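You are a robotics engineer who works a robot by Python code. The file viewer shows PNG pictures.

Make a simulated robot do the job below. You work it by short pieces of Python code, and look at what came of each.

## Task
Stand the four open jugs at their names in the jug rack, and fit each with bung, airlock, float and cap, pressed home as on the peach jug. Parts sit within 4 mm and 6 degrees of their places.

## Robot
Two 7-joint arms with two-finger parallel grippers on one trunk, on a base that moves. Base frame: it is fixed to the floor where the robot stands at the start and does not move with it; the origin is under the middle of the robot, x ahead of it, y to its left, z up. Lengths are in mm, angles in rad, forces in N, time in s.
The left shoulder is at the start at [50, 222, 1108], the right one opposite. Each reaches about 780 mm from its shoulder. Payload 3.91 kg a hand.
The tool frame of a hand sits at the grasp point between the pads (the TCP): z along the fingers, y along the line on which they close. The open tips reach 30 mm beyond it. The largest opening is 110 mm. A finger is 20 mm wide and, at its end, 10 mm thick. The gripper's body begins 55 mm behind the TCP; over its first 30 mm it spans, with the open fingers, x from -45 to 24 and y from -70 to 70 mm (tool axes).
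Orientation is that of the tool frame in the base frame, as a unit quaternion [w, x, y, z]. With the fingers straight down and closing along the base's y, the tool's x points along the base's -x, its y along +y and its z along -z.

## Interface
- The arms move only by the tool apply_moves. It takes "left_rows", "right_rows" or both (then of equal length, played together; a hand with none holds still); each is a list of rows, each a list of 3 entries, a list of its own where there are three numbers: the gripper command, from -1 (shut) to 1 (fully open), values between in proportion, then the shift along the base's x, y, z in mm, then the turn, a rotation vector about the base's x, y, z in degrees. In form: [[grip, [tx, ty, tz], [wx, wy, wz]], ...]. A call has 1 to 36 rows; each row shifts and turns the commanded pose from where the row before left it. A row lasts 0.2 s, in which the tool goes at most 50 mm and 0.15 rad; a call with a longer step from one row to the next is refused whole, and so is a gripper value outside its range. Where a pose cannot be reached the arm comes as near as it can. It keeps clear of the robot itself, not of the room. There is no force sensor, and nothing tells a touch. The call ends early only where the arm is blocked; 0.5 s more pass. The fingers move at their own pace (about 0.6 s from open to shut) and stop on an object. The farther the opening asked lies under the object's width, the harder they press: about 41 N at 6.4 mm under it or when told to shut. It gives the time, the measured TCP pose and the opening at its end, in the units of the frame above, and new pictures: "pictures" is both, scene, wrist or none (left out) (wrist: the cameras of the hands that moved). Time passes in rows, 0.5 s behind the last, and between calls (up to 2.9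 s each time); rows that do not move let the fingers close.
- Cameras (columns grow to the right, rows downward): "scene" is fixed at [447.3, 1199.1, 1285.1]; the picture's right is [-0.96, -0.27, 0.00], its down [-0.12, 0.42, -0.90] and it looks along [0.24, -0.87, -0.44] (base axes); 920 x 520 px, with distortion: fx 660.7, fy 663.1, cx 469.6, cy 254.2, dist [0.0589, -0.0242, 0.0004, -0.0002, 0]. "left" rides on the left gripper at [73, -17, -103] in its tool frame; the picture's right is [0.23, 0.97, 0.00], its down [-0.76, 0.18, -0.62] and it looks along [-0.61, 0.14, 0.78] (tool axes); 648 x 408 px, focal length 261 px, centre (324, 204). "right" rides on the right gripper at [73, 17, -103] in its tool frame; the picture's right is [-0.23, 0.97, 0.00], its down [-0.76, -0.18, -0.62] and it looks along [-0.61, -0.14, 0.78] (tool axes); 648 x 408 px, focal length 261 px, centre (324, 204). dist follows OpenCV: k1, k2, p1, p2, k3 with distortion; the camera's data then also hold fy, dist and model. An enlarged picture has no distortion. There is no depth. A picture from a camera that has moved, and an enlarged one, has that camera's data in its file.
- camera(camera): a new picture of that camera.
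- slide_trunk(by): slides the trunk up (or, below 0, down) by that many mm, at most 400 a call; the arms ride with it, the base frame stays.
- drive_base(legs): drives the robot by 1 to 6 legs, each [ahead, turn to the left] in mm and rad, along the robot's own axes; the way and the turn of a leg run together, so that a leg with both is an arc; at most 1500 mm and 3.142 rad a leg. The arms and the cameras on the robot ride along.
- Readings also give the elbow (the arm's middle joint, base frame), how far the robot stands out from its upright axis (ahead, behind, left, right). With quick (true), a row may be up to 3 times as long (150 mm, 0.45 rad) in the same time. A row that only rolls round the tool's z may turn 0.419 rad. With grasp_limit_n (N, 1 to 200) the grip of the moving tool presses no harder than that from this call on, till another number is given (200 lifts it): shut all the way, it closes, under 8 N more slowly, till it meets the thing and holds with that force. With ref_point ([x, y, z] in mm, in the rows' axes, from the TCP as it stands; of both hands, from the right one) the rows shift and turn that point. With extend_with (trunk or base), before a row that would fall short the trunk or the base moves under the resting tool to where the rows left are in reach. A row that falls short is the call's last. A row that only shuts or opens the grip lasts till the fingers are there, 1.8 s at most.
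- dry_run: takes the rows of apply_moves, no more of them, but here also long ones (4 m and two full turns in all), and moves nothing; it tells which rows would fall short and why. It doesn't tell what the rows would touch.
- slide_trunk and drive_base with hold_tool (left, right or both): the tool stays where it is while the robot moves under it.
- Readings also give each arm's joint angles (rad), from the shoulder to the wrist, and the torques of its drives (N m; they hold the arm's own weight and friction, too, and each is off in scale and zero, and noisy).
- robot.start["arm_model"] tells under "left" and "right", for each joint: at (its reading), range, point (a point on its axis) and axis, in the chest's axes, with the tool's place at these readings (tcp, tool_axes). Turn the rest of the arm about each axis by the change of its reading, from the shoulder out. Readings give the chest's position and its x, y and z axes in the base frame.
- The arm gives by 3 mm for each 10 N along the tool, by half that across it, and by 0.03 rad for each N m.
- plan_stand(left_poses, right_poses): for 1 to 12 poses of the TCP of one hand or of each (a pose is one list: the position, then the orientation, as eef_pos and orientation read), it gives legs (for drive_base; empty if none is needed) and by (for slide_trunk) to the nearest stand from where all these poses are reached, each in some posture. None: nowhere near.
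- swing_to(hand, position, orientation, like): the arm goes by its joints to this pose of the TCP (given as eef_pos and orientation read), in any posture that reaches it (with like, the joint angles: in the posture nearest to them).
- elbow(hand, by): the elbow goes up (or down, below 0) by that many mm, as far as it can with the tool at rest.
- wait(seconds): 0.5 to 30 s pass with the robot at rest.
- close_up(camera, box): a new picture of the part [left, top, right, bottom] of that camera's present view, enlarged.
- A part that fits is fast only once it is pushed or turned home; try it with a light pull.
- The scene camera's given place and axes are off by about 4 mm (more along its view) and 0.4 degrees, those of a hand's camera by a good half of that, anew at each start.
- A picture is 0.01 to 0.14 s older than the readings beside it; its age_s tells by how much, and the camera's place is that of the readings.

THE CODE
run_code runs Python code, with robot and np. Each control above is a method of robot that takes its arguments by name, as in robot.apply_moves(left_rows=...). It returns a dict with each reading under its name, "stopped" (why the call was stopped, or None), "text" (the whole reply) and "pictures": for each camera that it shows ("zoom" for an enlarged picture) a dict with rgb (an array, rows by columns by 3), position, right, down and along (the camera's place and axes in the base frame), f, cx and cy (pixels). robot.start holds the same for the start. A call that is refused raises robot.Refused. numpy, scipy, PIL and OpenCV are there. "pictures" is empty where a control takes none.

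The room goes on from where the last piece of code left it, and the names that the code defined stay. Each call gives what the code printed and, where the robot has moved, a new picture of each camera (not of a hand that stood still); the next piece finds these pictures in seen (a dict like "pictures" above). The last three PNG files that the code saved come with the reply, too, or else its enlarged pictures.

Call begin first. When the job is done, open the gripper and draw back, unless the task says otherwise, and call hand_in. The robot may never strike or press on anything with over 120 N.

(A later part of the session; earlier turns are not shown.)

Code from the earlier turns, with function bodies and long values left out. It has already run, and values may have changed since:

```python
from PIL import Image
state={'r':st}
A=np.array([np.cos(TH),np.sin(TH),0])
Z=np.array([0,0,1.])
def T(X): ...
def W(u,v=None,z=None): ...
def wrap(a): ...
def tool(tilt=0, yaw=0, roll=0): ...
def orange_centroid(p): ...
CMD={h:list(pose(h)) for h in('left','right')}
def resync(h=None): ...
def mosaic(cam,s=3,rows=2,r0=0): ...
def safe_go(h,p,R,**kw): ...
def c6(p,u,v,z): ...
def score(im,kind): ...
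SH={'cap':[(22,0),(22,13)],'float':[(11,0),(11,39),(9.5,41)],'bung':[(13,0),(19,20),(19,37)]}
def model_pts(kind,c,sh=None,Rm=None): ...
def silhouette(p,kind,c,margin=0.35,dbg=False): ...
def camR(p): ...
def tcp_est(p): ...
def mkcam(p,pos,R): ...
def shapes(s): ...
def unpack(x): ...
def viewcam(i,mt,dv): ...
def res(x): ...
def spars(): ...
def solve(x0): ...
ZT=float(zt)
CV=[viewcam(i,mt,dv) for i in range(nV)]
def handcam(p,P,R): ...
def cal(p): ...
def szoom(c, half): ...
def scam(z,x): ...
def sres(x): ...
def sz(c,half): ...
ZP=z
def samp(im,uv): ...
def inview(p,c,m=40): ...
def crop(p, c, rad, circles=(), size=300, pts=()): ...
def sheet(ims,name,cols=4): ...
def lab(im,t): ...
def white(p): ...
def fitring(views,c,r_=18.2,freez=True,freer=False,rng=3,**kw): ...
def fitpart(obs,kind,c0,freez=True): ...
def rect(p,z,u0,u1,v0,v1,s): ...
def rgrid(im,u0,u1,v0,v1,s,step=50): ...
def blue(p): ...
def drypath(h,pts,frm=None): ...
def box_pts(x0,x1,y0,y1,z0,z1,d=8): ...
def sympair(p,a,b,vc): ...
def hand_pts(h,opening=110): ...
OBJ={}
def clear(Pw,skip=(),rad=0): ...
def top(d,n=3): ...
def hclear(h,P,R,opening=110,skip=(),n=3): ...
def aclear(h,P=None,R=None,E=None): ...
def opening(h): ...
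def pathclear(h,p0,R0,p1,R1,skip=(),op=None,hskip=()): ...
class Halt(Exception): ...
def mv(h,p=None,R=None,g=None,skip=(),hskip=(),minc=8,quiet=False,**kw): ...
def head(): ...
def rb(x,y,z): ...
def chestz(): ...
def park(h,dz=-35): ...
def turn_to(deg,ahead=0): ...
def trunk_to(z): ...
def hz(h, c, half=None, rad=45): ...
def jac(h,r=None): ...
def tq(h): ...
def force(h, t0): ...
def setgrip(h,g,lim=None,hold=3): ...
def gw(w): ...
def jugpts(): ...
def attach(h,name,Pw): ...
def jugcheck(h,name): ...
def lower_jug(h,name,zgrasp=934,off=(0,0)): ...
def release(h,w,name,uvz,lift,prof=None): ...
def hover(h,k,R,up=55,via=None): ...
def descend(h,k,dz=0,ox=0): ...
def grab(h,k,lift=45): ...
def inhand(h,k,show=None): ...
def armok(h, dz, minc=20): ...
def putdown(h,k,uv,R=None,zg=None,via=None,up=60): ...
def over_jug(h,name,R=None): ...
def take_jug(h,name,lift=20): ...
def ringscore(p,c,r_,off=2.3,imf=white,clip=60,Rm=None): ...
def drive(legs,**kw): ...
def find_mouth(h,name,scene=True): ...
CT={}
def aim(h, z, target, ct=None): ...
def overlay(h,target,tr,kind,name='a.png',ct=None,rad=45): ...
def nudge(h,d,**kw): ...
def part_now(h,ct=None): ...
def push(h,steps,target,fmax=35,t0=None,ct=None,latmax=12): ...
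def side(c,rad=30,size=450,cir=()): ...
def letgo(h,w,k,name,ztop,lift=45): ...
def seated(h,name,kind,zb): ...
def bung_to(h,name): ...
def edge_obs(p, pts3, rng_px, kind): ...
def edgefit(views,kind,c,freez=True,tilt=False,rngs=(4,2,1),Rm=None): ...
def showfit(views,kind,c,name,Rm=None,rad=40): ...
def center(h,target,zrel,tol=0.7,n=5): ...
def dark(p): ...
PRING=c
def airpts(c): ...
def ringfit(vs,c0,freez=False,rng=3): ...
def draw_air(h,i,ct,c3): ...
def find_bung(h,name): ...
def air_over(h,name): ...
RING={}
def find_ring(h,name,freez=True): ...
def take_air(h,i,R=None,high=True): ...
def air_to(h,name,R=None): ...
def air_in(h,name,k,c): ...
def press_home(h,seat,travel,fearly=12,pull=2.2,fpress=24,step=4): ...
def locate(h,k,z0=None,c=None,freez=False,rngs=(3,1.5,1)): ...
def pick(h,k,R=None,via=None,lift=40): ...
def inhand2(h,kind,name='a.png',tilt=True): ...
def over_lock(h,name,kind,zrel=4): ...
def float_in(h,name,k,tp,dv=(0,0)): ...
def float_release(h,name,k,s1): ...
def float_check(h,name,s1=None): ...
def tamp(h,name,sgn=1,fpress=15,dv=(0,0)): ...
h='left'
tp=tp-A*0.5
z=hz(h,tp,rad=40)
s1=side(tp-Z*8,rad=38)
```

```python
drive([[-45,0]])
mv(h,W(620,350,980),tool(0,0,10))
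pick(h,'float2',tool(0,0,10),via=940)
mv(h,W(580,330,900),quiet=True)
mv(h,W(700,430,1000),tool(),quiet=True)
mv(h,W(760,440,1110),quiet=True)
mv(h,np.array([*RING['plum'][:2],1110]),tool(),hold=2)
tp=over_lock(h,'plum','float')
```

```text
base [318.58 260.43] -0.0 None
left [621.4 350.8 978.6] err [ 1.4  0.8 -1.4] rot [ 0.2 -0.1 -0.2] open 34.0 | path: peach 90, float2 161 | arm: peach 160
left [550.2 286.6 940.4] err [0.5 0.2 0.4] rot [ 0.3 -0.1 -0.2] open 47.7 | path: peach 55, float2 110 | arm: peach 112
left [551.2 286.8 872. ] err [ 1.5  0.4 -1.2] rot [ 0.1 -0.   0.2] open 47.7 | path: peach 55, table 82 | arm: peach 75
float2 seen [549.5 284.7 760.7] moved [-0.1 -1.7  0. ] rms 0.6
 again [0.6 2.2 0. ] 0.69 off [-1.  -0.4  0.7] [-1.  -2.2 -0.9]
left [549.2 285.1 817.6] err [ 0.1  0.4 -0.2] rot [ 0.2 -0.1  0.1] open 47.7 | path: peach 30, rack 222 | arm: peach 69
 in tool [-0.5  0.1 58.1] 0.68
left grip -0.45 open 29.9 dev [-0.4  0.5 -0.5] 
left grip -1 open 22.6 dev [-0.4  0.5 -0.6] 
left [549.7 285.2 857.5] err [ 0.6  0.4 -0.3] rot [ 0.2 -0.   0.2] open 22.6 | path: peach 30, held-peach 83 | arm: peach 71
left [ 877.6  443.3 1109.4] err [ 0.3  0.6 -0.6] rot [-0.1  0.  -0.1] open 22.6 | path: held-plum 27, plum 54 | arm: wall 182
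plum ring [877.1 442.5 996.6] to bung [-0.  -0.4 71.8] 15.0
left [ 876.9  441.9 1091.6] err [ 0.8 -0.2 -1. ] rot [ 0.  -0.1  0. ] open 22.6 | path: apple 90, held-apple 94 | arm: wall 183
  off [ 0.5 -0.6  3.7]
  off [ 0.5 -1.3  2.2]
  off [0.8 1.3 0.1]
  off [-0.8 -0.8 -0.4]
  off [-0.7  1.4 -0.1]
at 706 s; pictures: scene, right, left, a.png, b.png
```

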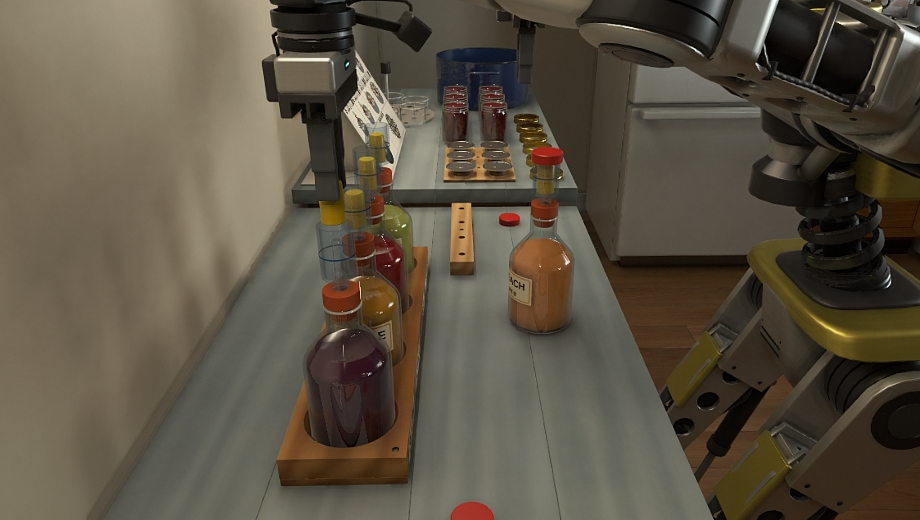

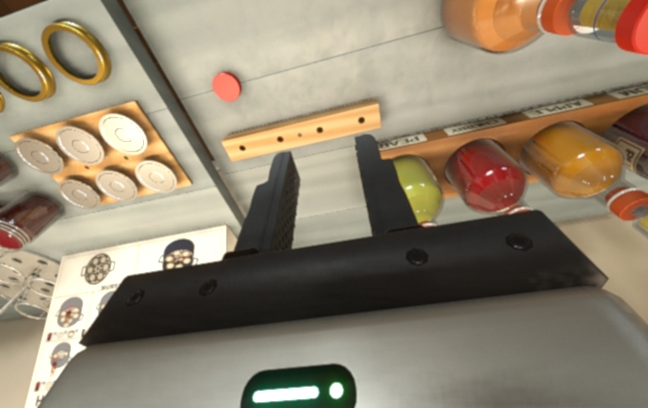

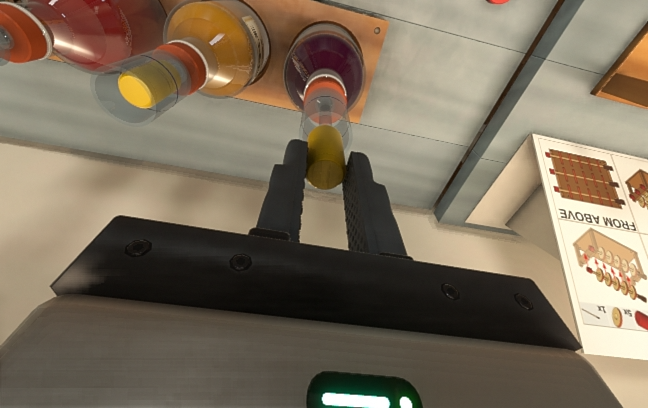

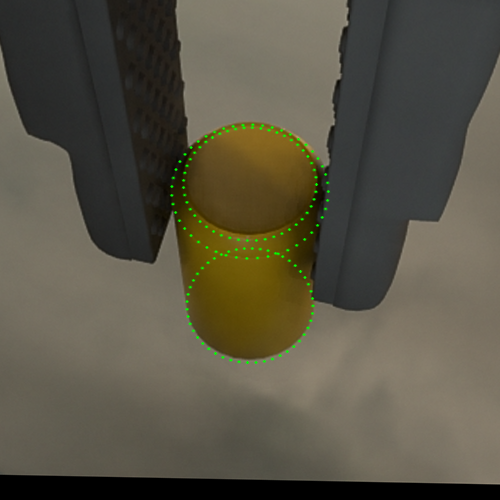

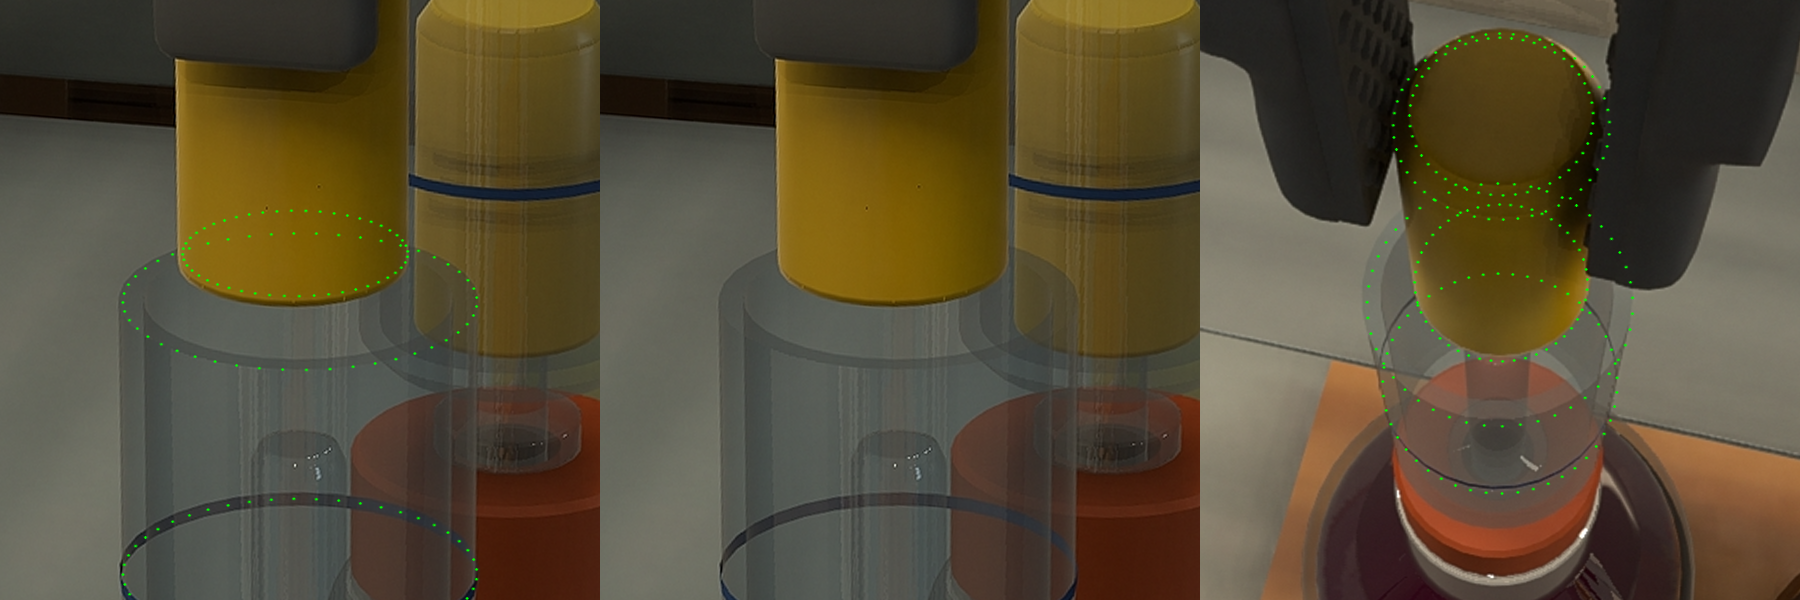

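```python
s1=float_in(h,'plum','float2',tp,(-0.2,0.4))
e=T(part_now(h)-tp); assert np.hypot(*e[:2])<2
float_release(h,'plum','float2',s1)
tamp(h,'plum',sgn=-1)
mv(h,CMD[h][0]+Z*25,skip=('plum',),quiet=True)
mv(h,W(760,560,1085),quiet=True)
drive([[42,0]])
mv(h,W(745,566,1000),tool(),quiet=True)
SH['cap']=[(21.0,0),(21.0,11.8),(20.0,12.8)]
pick(h,'cap1',via=950)
mv(h,[*CMD[h][0][:2],1100],quiet=True)
mv(h,np.array([*RING['apple'][:2],1100]),tool(),hold=2)
ct,inl,tl=inhand2(h,'cap','b.png')
```

```text
cmd 1083.3 part-target [ 0.6  0.5 51.5] dev [ 1.7  0.4 -0.1] F [ 0.  -0.5  1. ] open 22.6
cmd 1078.1 part-target [ 1.2 -0.8 46.2] dev [ 2.1 -0.9 -0.2] F [-1.1  0.2  0.8] open 22.6
cmd 1072.9 part-target [ 1.5  1.8 40.1] dev [ 2.6  1.7 -1.1] F [-0.3  1.1  1.1] open 22.6
cmd 1067.6 part-target [-0.7  0.2 36.7] dev [0.4 0.1 0.8] F [ 0.3 -0.5 -0.6] open 22.6
cmd 1062.4 part-target [ 1.7  0.9 31. ] dev [2.6 0.8 0.3] F [ 0.5 -0.3  0.8] open 22.6
cmd 1057.2 part-target [-0.1 -0.2 25.8] dev [ 0.9 -0.4  0.3] F [ 0.3 -0.4  0.4] open 22.6
before release [ 0.7  0.3 26.4]
left grip -0.38 open 34.5 dev [ 0.9 -0.4  0.3] 
  off [ 0.9 -0.8  5.2]
  off [0.7 0.3 0.7]
cmd 1057.7 part-target [-1.   0.4 12.7] dev [-0.3 -0.2 -1.1] F [ 0.4 -0.3 -0.2] open 34.5
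cmd 1053.7 part-target [-0.4  1.2  8.4] dev [ 0.4  0.5 -1.4] F [ 0.4 -0.2 -0. ] open 34.5
cmd 1049.7 part-target [-0.   0.3  6. ] dev [ 0.7 -0.4  0.2] F [ 0.5 -0.3 -0.4] open 34.5
cmd 1045.7 part-target [0.6 0.7 2.4] dev [1.4 0.  0.6] F [ 0.6 -0.3 -0.5] open 34.5
cmd 1042.7 part-target [ 0.4  0.2 -1. ] dev [ 1.2 -0.4  0.2] F [ 0.1 -0.3  0.2] open 34.5
cmd 1039.7 part-target [ 0.2  0.  -1.1] dev [ 0.9 -0.6  3.1] F [0.2 0.6 5.5] open 34.5
cmd 1036.7 part-target [ 0.2 -0.2 -1.2] dev [ 0.9 -0.7  5.9] F [ 0.1  1.5 11. ] open 34.4
cmd 1033.7 part-target [ 0.2 -0.3 -1.3] dev [ 0.8 -0.6  8.7] F [-0.3  2.5 16.3] open 34.3
base [361.19 263.25] 0.5 None
left [747.3 566.7 947.8] err [ 2.1  0.3 -2.2] rot [0.1 0.6 0.4] open 64.6 | path: plum 104, rack 135 | arm: plum 144
left [742.5 568.7 846.7] err [-2.7  2.3 -1.5] rot [-0.1  0.1 -0.1] open 64.6 | path: cap2 46, table 58 | arm: plum 115
cap1 seen [743.9 567.4 760.7] moved [-1.2  1.1  0. ] rms 0.8
 again [ 0.2 -0.9  0. ] 0.89 off [ 1.6 -1.9  0.6] [ 0.9  0.1 -1.8]
left [745.3 566.3 793.8] err [ 0.2 -0.3  1.7] rot [-0.1  0.1 -0.2] open 64.6 | path: cap2 9, rack 52 | arm: plum 111
 in tool [-0.   0.2 33.3] 0.92
left grip -1 open 40.7 dev [ 0.2 -0.4  1.7] 
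left [743.8 566.5 831.2] err [-1.3 -0.1 -0.9] rot [-0.1  0.1 -0.2] open 40.7 | path: cap2 21, held-cap2 30 | arm: plum 112
left [ 880.5  317.6 1101.9] err [ 1.5 -0.5  1.9] rot [-0.1  0.1 -0.2] open 40.7 | path: held-apple 40, apple 43 | arm: wall 179
 held: in tool [ 0.7  0.  32.6] was [-0.  -0.1 33.3] inl 0.51 tilt [-0.5 -0.3  0. ]
at 738 s; pictures: scene, right, left, c.png, a.png, b.png
```

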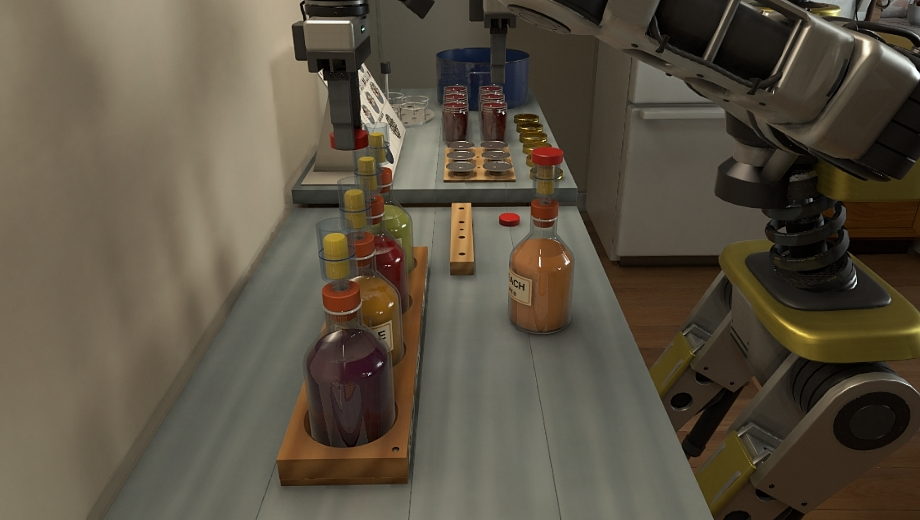

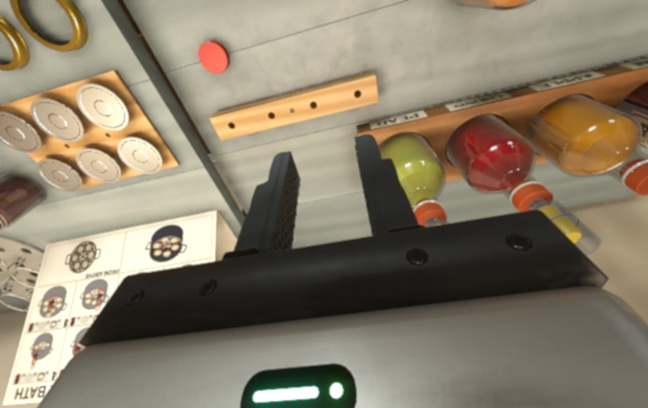

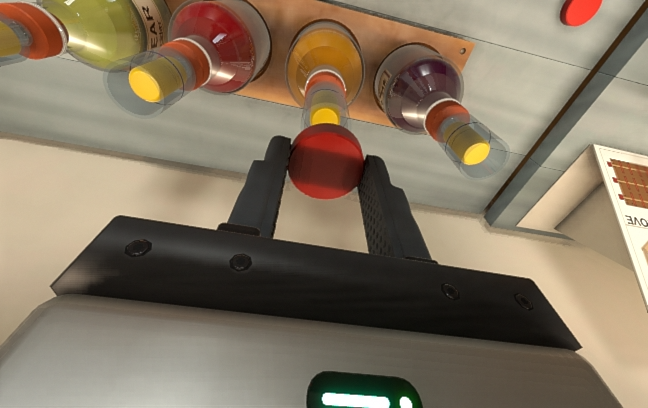

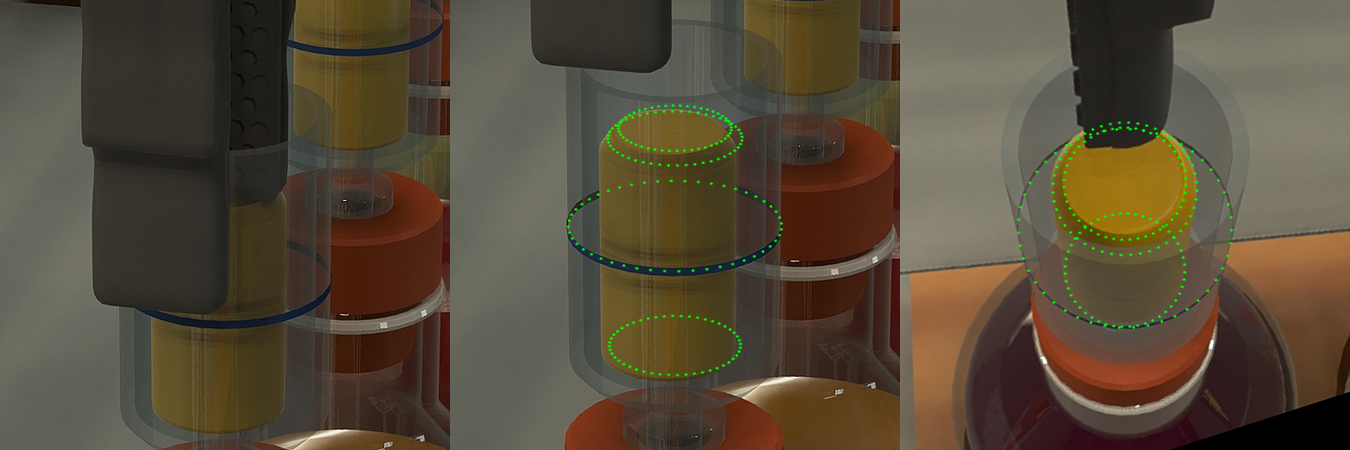

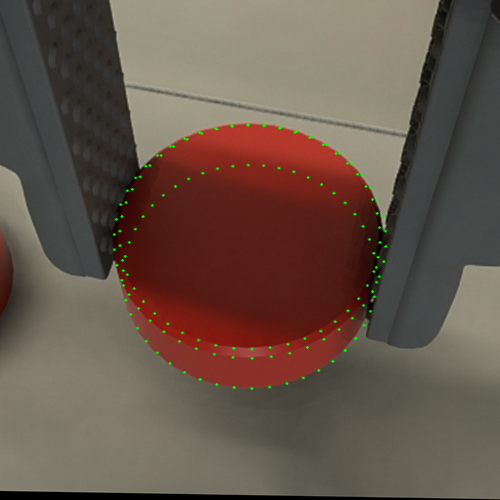

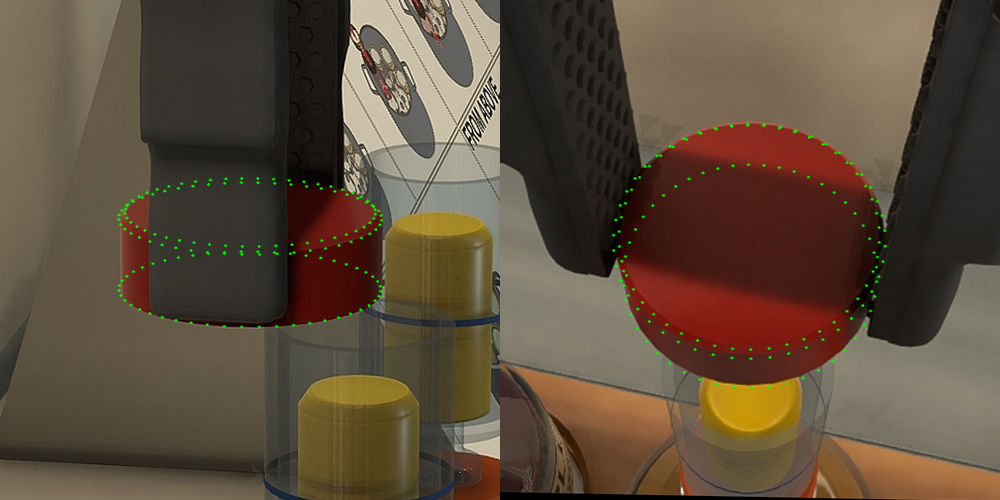

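```python
CT[h]=(CT[h]+ct)/2
def cap_offset(h,name,show='b.png'):
    c=RING[name]; z=hz(h,c+Z*25,rad=48); sv=sz(c+Z*20,45); b0=z['P']+z['R'].apply(CT[h]); rows=[];rhs=[];ims=[]
    for p in (sv,z):
        cb,inl,_=edgefit([p],'cap',b0,freez=False,rngs=(2,1,.7)); cr,sc=ringfit([p],c,rng=1.5)
        d=c-p['position']; n=np.array([-d[1],d[0],0]); n/=np.linalg.norm(n); rows.append(n[:2]); rhs.append((cb-cr)@n)
        ims.append(crop(p,c+Z*22,36,[(cr,18),(cr+Z*30,17.8),(cb,21),(cb+Z*11.8,21)],600)[0]); print(f'   inl {inl:.2f} ring {sc:.1f} lateral {rhs[-1]:.2f}',end='')
    o=np.linalg.solve(np.array(rows),rhs); o=T([*o,0]); o[2]=b0[2]-(c[2]+30); print('  cap-ring',o.round(2))
    sheet(ims+[crop(sv,c+Z*30,26,[],600)[0]],show,3); return o
def cap_center(h,name,zrel=3.5):
    c,z,sv=find_ring(h,name,freez=False); top_=c+Z*30
    mv(h,aim(h,z,top_+Z*(zrel+5)),hskip=(name,),skip=(name,),free=False,step=10,hold=2)
    for i in range(7):
        o=cap_offset(h,name); o[2]-=zrel
        if np.hypot(*o[:2])<0.35 and abs(o[2])<1.2: break
        if i==6: break
        nudge(h,-o*[.8,.8,.8 if abs(o[2])>1 else 0],hold=2,step=6)
    return top_
tp=cap_center(h,'apple')
```

```text
apple ring [879.5 318.  996.7] to bung [-0.3  0.1 72.2] 11.7
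left [ 879.3  316.9 1065.4] err [ 0.3 -1.6 -1.4] rot [-0.1  0.1 -0.1] open 40.7 | path: plum 74, cherry 76 | arm: apple 178
   inl 0.65 ring 16.5 lateral -1.06   inl 0.65 ring 5.7 lateral 0.24  cap-ring [-1.08 -0.02  6.16]
   inl 0.64 ring 16.6 lateral -0.01   inl 0.61 ring 5.8 lateral -0.17  cap-ring [ 0.02 -0.17  3.95]
at 740 s; pictures: scene, left, b.png
```

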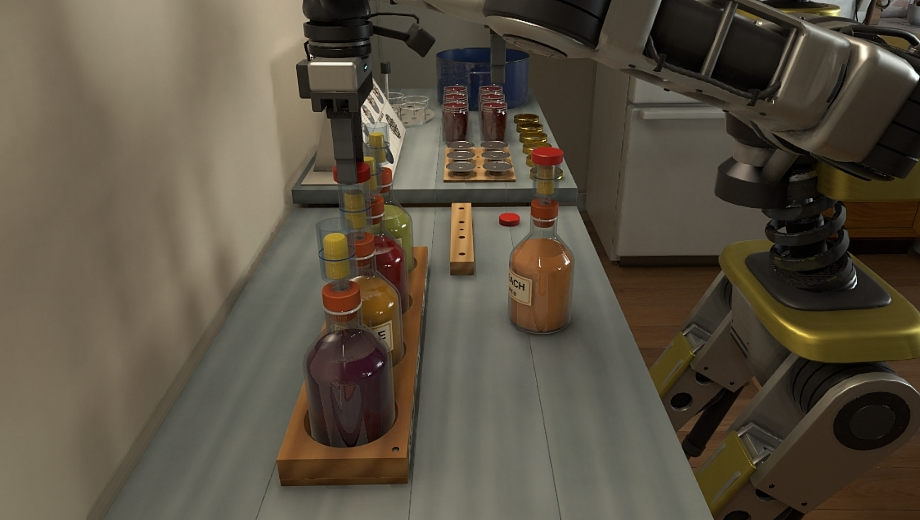

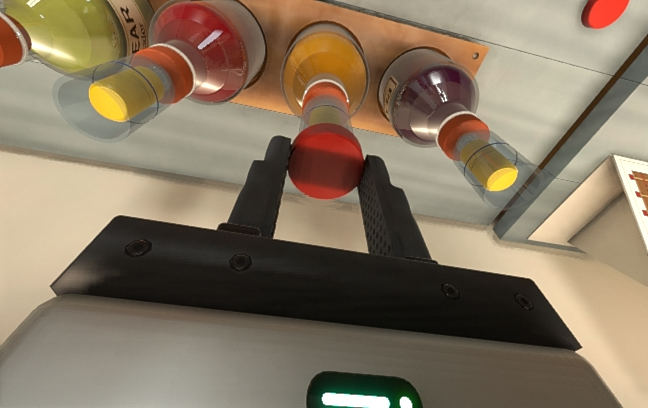

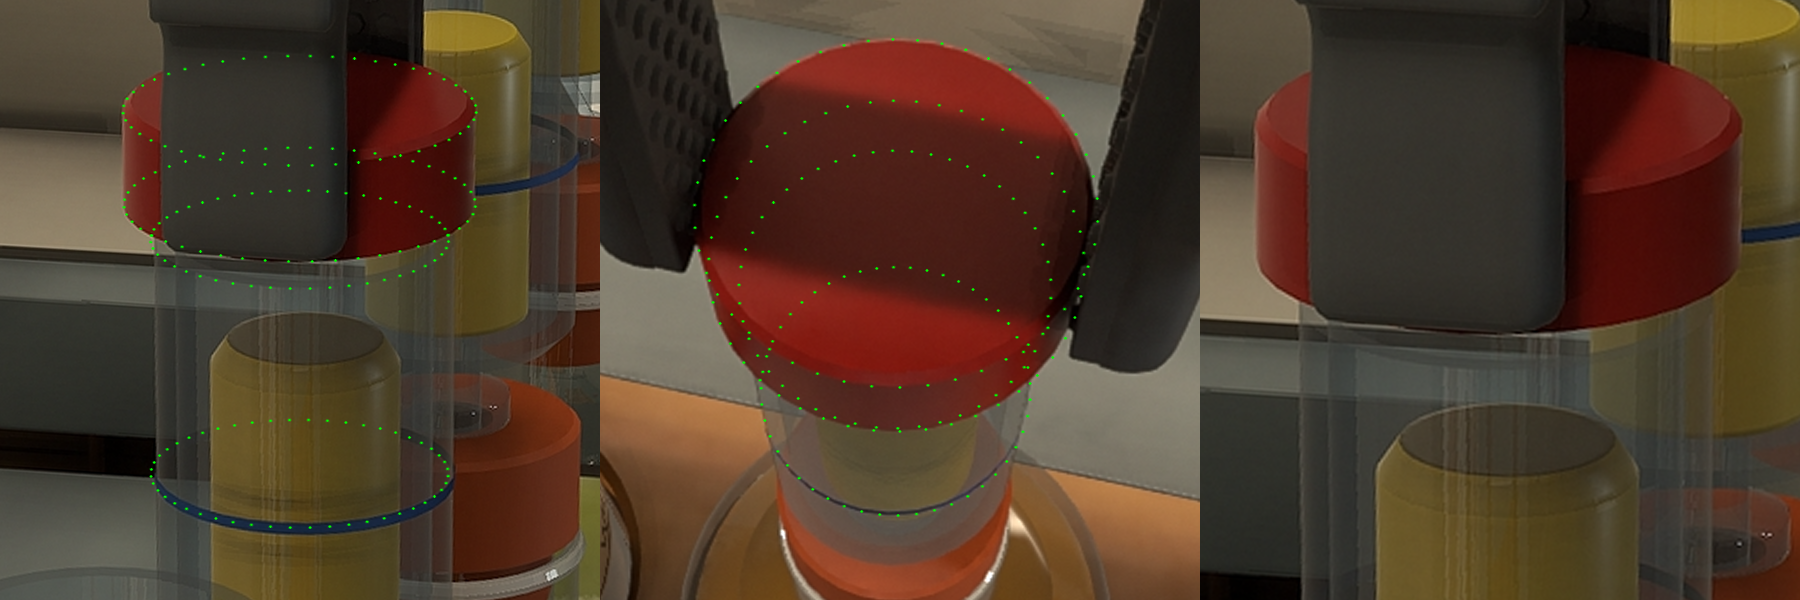

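```python
nudge(h,[-0.5,0.1,0],hold=2); s0=side(tp,rad=26)
seat=tp-Z*8.8; state['look']=5
press_home(h,seat,part_now(h)[2]-seat[2],step=2,pull=1.5,fpress=22,fearly=9)
sheet([s0,state['pressed'],state['pulled'],side(seat+Z*5),side(PRING+Z*26.2)],'a.png',3)
```

```text
cmd 1055.3 part-target [-1.3  0.5  4.2] dev [-0.8 -0.1 -0.2] F [-0.3  1.1  1.8] open 40.7
cmd 1053.4 part-target [-1.7  0.4  0.4] dev [-1.1 -0.1 -2.1] F [0.2 0.1 1.3] open 40.7
cmd 1050.4 part-target [-1.3  0.7 -1.9] dev [-0.7  0.1 -1.4] F [ 0.4 -0.2  2. ] open 40.7
cmd 1047.4 part-target [-1.2  0.7 -1.8] dev [-0.8  0.3  1.7] F [-0.8  0.8  8.8] open 40.7
cmd 1044.4 part-target [-1.3  0.6 -1.9] dev [-0.8  0.1  4.6] F [-1.7  2.4 13.4] open 40.7
cmd 1041.4 part-target [-1.4  0.5 -1.8] dev [-1.1 -0.1  7.7] F [ 1.9  1.5 17.1] open 40.7
cmd 1038.4 part-target [-1.3  0.5 -1.9] dev [-1.1 -0.1 10.6] F [ 1.2  2.9 26.1] open 40.7
cmd 1050.3 part-target [-1.1  0.7 -1.9] dev [-0.7  0.2 -1.3] F [ 2.1 -1.4  1.5] open 40.7
cmd 1051.9 part-target [-1.   0.5 -1.9] dev [-0.4 -0.  -2.9] F [ 2.1 -1.2 -1.9] open 40.7
cmd 1049.6 part-target [-1.2  0.5 -1.8] dev [-0.9  0.2 -0.5] F [ 1.6 -1.4  2.2] open 40.7
at 749 s; pictures: scene, left, a.png
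```

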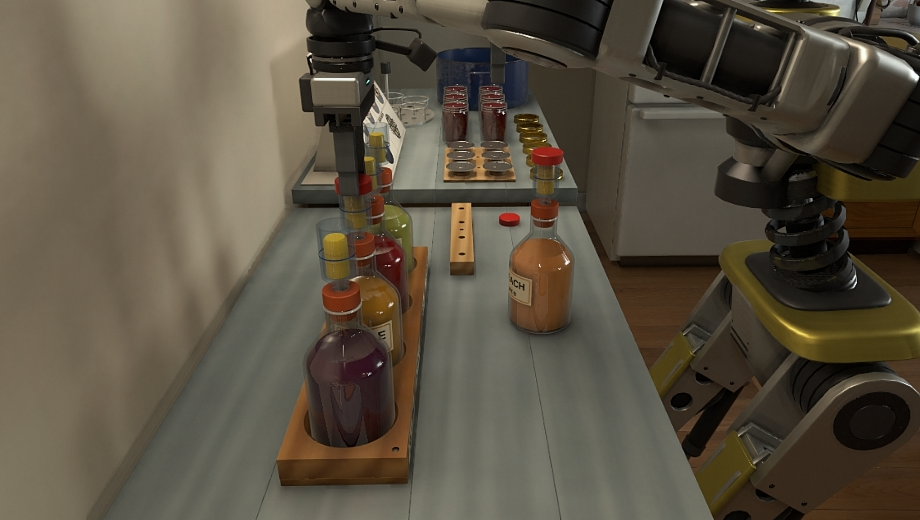

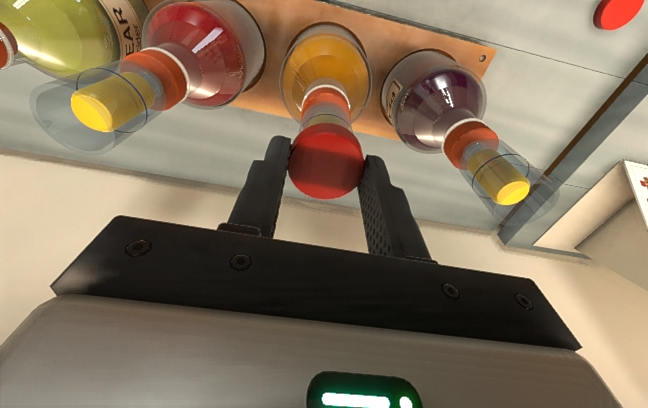

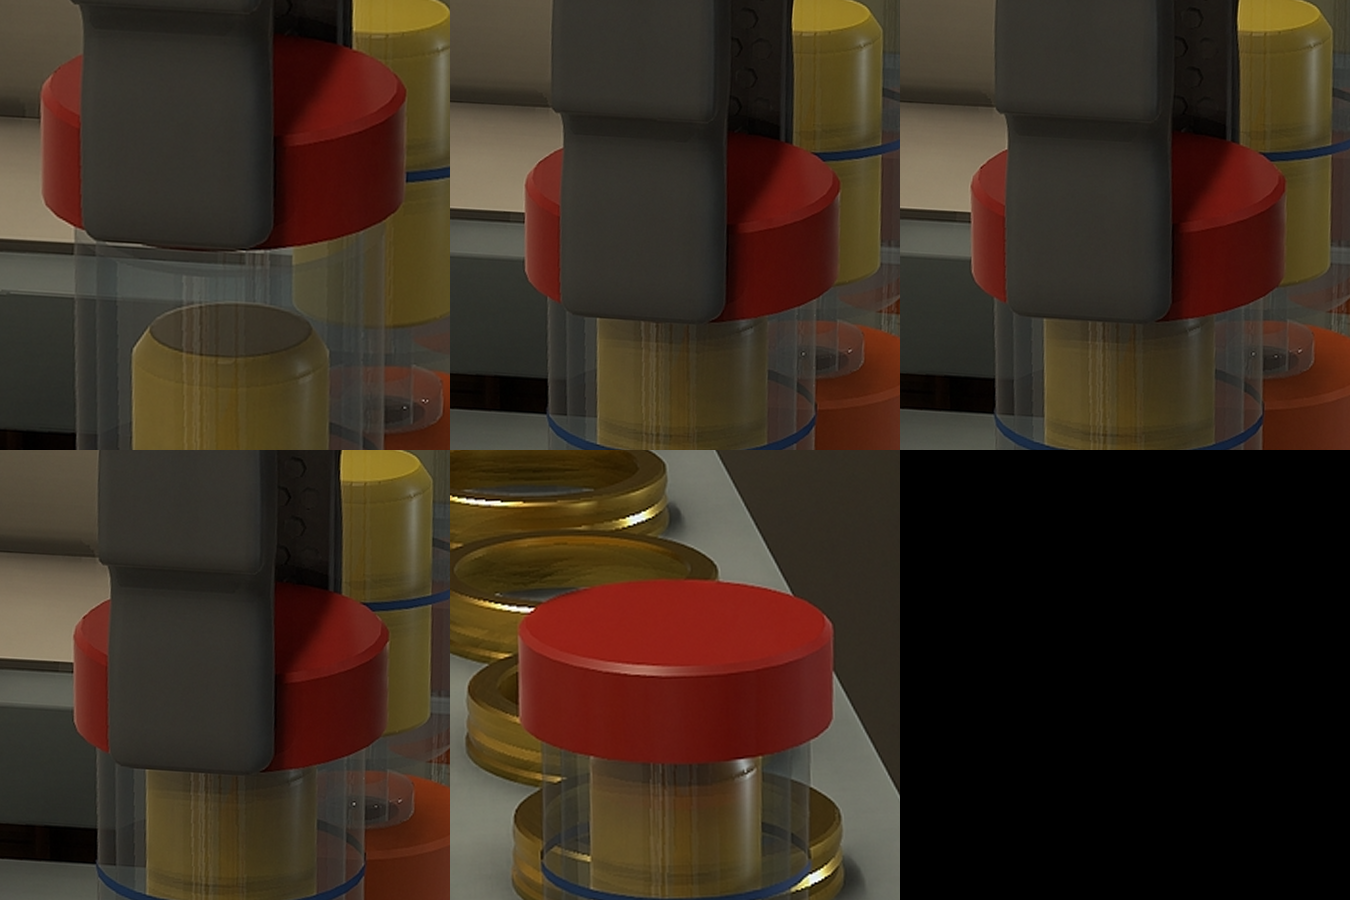

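```python
CAP={}
def cap_check(h,name,show='c.png',extra=()):
    c=RING[name]; c0=c+Z*21; z=hz(h,c0+Z*6,rad=42); sv=sz(c0,45)
    cb,inl,tl=edgefit([z,sv],'cap',c0,tilt=True,rngs=(2.5,1.5,1)); CAP[name]=cb
    print(name,'cap',T(cb).round(1),'to ring',T(cb-c).round(1),'inl',round(inl,2),'tilt',tl.round(1))
    sheet(list(extra)+[crop(p,c0,40,[(cb,21),(cb+Z*11.8,21),(c,18)],450)[0] for p in (sv,z)],show,2+len(extra))
letgo(h,62,'cap1','apple',1030.5,lift=40)
cap_check(h,'apple')
cb,inl,tl=edgefit([ZP,CV[10],CV[19],CV[2]],'cap',PRING+Z*21,tilt=True,rngs=(2.5,1.5,1)); print('peach',T(cb-PRING),inl,tl)
mv(h,W(780,500,1095),quiet=True)
mv(h,W(745,638,1000),quiet=True)
pick(h,'cap2',via=950)
mv(h,[*CMD[h][0][:2],1100],quiet=True)
mv(h,np.array([*RING['plum'][:2],1100]),tool(),hold=2)
ct,inl,tl=inhand2(h,'cap','a.png'); CT[h]=(CT[h]+ct)/2
tp=cap_center(h,'plum')
```

```text
left grip 0.13 open 61.7 dev [-1.2  1.3 -1.6] 
left [ 880.4  320.  1088.4] err [ 1.1  1.3 -1.2] rot [ 0.1 -0.3  0.3] open 61.7 | path: plum 61, cherry 63 | arm: wall 180
apple cap [ 880.1  318.4 1016.9] to ring [ 0.6  0.4 20.2] inl 0.67 tilt [-1.1  1.2]
peach [ 0.05  0.12 20.78] 0.6979166666666666 [-0.25 -0.08]
left [743.3 637.4 949.8] err [-0.8 -1.2 -0.2] rot [ 0.2 -0.1 -0.2] open 64.1 | path: ltable 123, cap2 147 | arm: plum 194
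left [741.2 637.8 847.9] err [-2.8 -0.9 -0.3] rot [ 0.2 -0.1 -0.2] open 64.1 | path: ltable 38, table 58 | arm: plum 168
cap2 seen [743.6 638.9 760.7] moved [-0.4  0.2  0. ] rms 0.9
 again [0.4 0.2 0. ] 0.94 off [ 1.3  0.7 -0.4] [ 1.1 -0.8 -0.8]
left [744.  639.  792.3] err [-1.1  0.7 -0.2] rot [ 0.1 -0.1 -0.1] open 64.1 | path: ltable 28, rack 89 | arm: ltable 146
 in tool [-0.3 -0.1 31.9] 0.9
left grip -1 open 41.4 dev [-0.5  0.8 -0.1] 
left [745.4 639.5 832.1] err [ 0.3  1.1 -0.4] rot [ 0.1 -0.1 -0.1] open 41.4 | path: ltable 41, held-ltable 56 | arm: plum 167
left [ 876.7  443.2 1097.8] err [-0.4  0.7 -2.2] rot [ 0.   0.3 -0.1] open 41.4 | path: held-plum 42, plum 44 | arm: wall 182
 held: in tool [ 0.   0.1 32.3] was [-0.3 -0.1 31.9] inl 0.61 tilt [-0.6  0.4  0. ]
plum ring [877.1 443.3 996.6] to bung [-0.1  0.4 71.8] 12.0
left [ 876.5  442.  1066.7] err [-0.5 -0.2 -1.3] rot [ 0.   0.2 -0.1] open 41.4 | path: apple 73, held-apple 83 | arm: plum 176
   inl 0.51 ring 18.4 lateral -0.95   inl 0.76 ring 5.8 lateral 0.53  cap-ring [-1.03  0.27  8.46]
   inl 0.49 ring 18.4 lateral -0.00   inl 0.76 ring 5.8 lateral -0.63  cap-ring [ 0.13 -0.62  4.12]
   inl 0.49 ring 18.4 lateral 0.04   inl 0.83 ring 5.7 lateral -0.36  cap-ring [ 0.11 -0.34  4.01]
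   inl 0.44 ring 18.4 lateral 0.28   inl 0.57 ring 5.6 lateral 0.60  cap-ring [0.14 0.66 4.36]
   inl 0.50 ring 18.3 lateral 0.26   inl 0.53 ring 5.8 lateral 0.50  cap-ring [0.14 0.55 4.36]
   inl 0.46 ring 18.4 lateral 0.05   inl 0.57 ring 5.8 lateral -0.52  cap-ring [ 0.16 -0.49  5.24]
   inl 0.46 ring 18.4 lateral 0.04   inl 0.58 ring 5.6 lateral -0.46  cap-ring [ 0.13 -0.44  3.2 ]
at 771 s; pictures: scene, left, c.png, a.png, b.png
```

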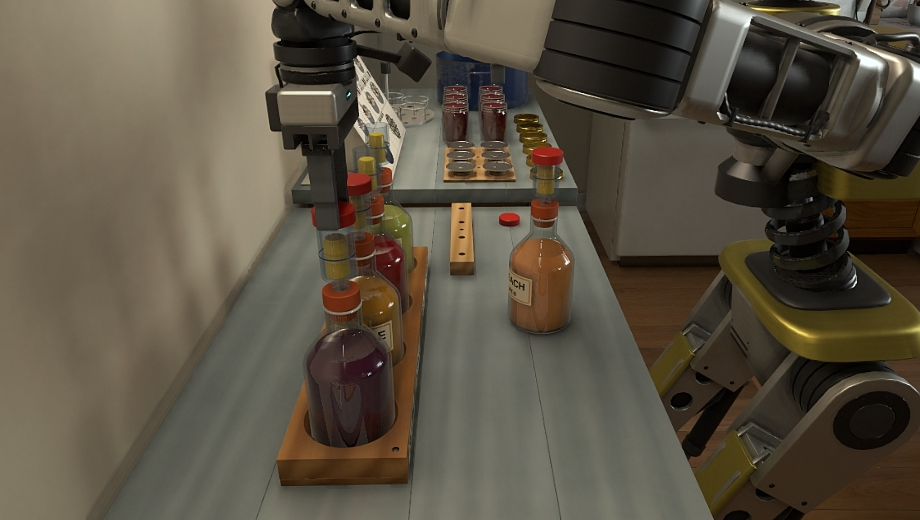

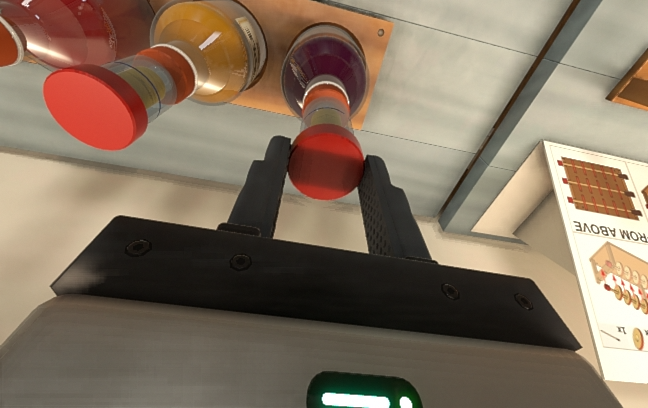

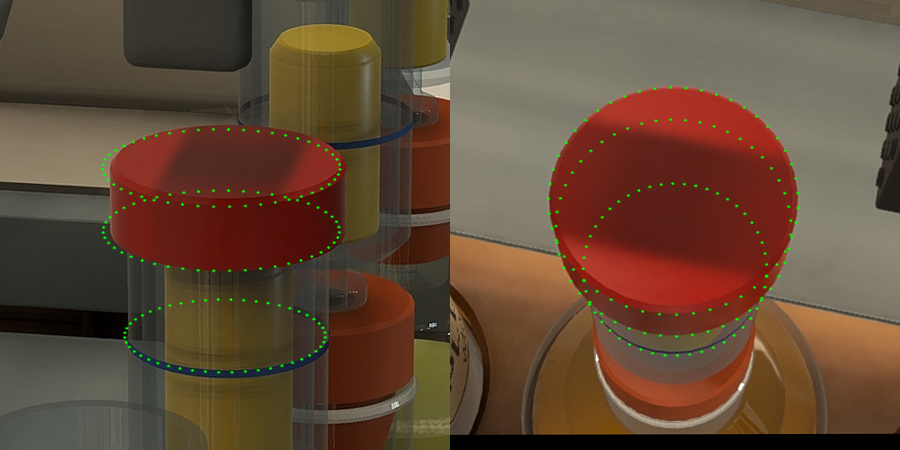

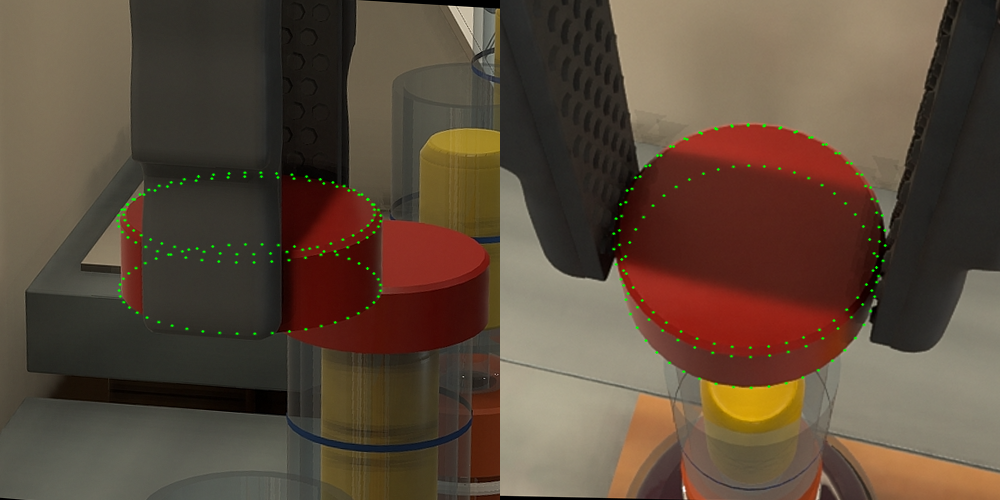

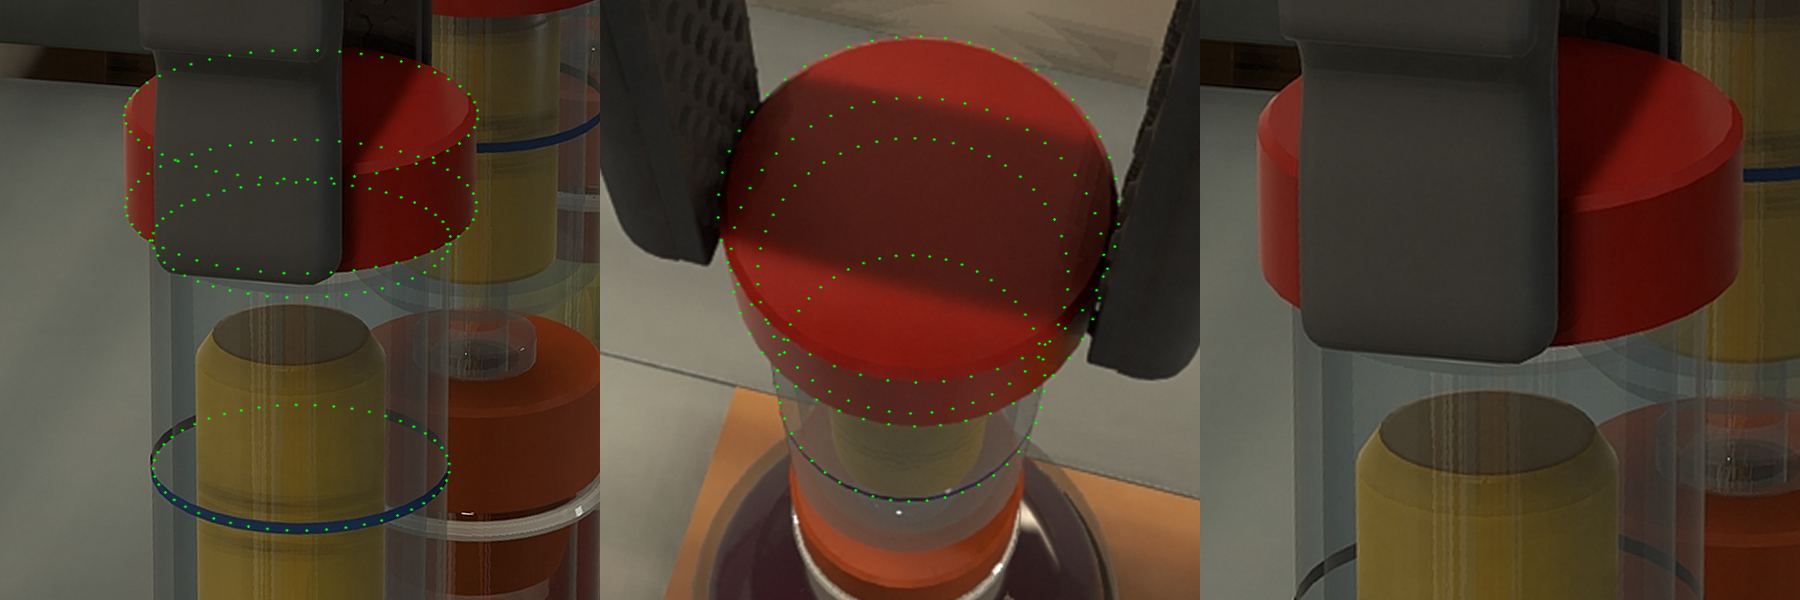

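```python
def cap_in(h,name,k,tp):
    seat=tp-Z*9.4; state['look']=5
    press_home(h,seat,part_now(h)[2]-seat[2],step=2,pull=1.7,fpress=22,fearly=9)
    ex=[state['pressed'],state['pulled']]
    letgo(h,62,k,name,1030.5,lift=40); cap_check(h,name,extra=ex)
nudge(h,[0,0.2,0])
cap_in(h,'plum','cap2',tp)
mv(h,CMD[h][0]+Z*15,quiet=True)
park('left'); turn_to(13)
h='right'
R=tool(0,-15); P=W(*OBJ['cap3'][:2],ZT+32.5)
print(drypath(h,[(P+Z*200,R),(P+Z*55,R),(P,R)]))
```

```text
cmd 1052.3 part-target [-0.1 -1.4  4.4] dev [-0.1 -0.5  1.4] F [-0.2 -0.1  0.4] open 40.8
cmd 1050.6 part-target [-0.1  0.1  0.3] dev [-0.2  0.9 -1. ] F [-0.2 -0.   0.5] open 40.8
cmd 1047.6 part-target [ 0.2  0.3 -0.6] dev [-0.   1.1  1.1] F [1.3 0.7 1.8] open 40.8
cmd 1044.6 part-target [ 0.3  0.4 -0.5] dev [-0.1  1.2  4.2] F [-0.4  1.7  8.5] open 40.8
cmd 1041.6 part-target [ 0.5  0.4 -0.6] dev [0.2 1.1 7.1] F [-2.9  3.  15.4] open 40.8
cmd 1038.6 part-target [ 0.3  0.2 -0.5] dev [-0.1  1.  10.2] F [-1.3  3.  19.5] open 40.8
cmd 1035.6 part-target [ 0.5  0.2 -0.5] dev [ 0.1  1.  13.2] F [-3.7  4.8 25.1] open 40.8
cmd 1048.3 part-target [ 0.6  0.4 -0.5] dev [0.3 1.2 0.5] F [-0.   1.2  0.8] open 40.8
cmd 1050.1 part-target [ 0.6  0.6 -0.5] dev [ 0.3  1.5 -1.3] F [-0.5  1.4 -2.2] open 40.8
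cmd 1047.6 part-target [ 0.7  0.6 -0.5] dev [0.4 1.4 1.2] F [-2.5  3.5  2.4] open 40.8
left grip 0.13 open 61.8 dev [-0.2  0.2 -0.7] 
left [ 877.4  442.  1086.4] err [ 0.2 -0.4 -1.2] rot [-0.2 -0.1  0.3] open 61.8 | path: apple 59, cherry 184 | arm: wall 182
plum cap [ 877.3  442.9 1017.1] to ring [ 0.3 -0.5 20.5] inl 0.72 tilt [-0.2  0.1]
left [ 698.6  555.4 1108.8] err [-0.3 -0.7  1.4] rot [-0.2 -0.1  0.3] open 61.8 | path: plum 43, apple 75 | arm: plum 280
base [360.46 263.25] 12.46034040238417 None
right hand would fall short: row 2, 3 (row 2: joint 7 at its end (1 is at the shoulder); short by 12.0 mm and 0.0 rad; another posture of the arm reaches the last pose; with extend_with the robot looks for a place from which the rows are in reach)
at 786 s; pictures: scene, right, left, c.png
```

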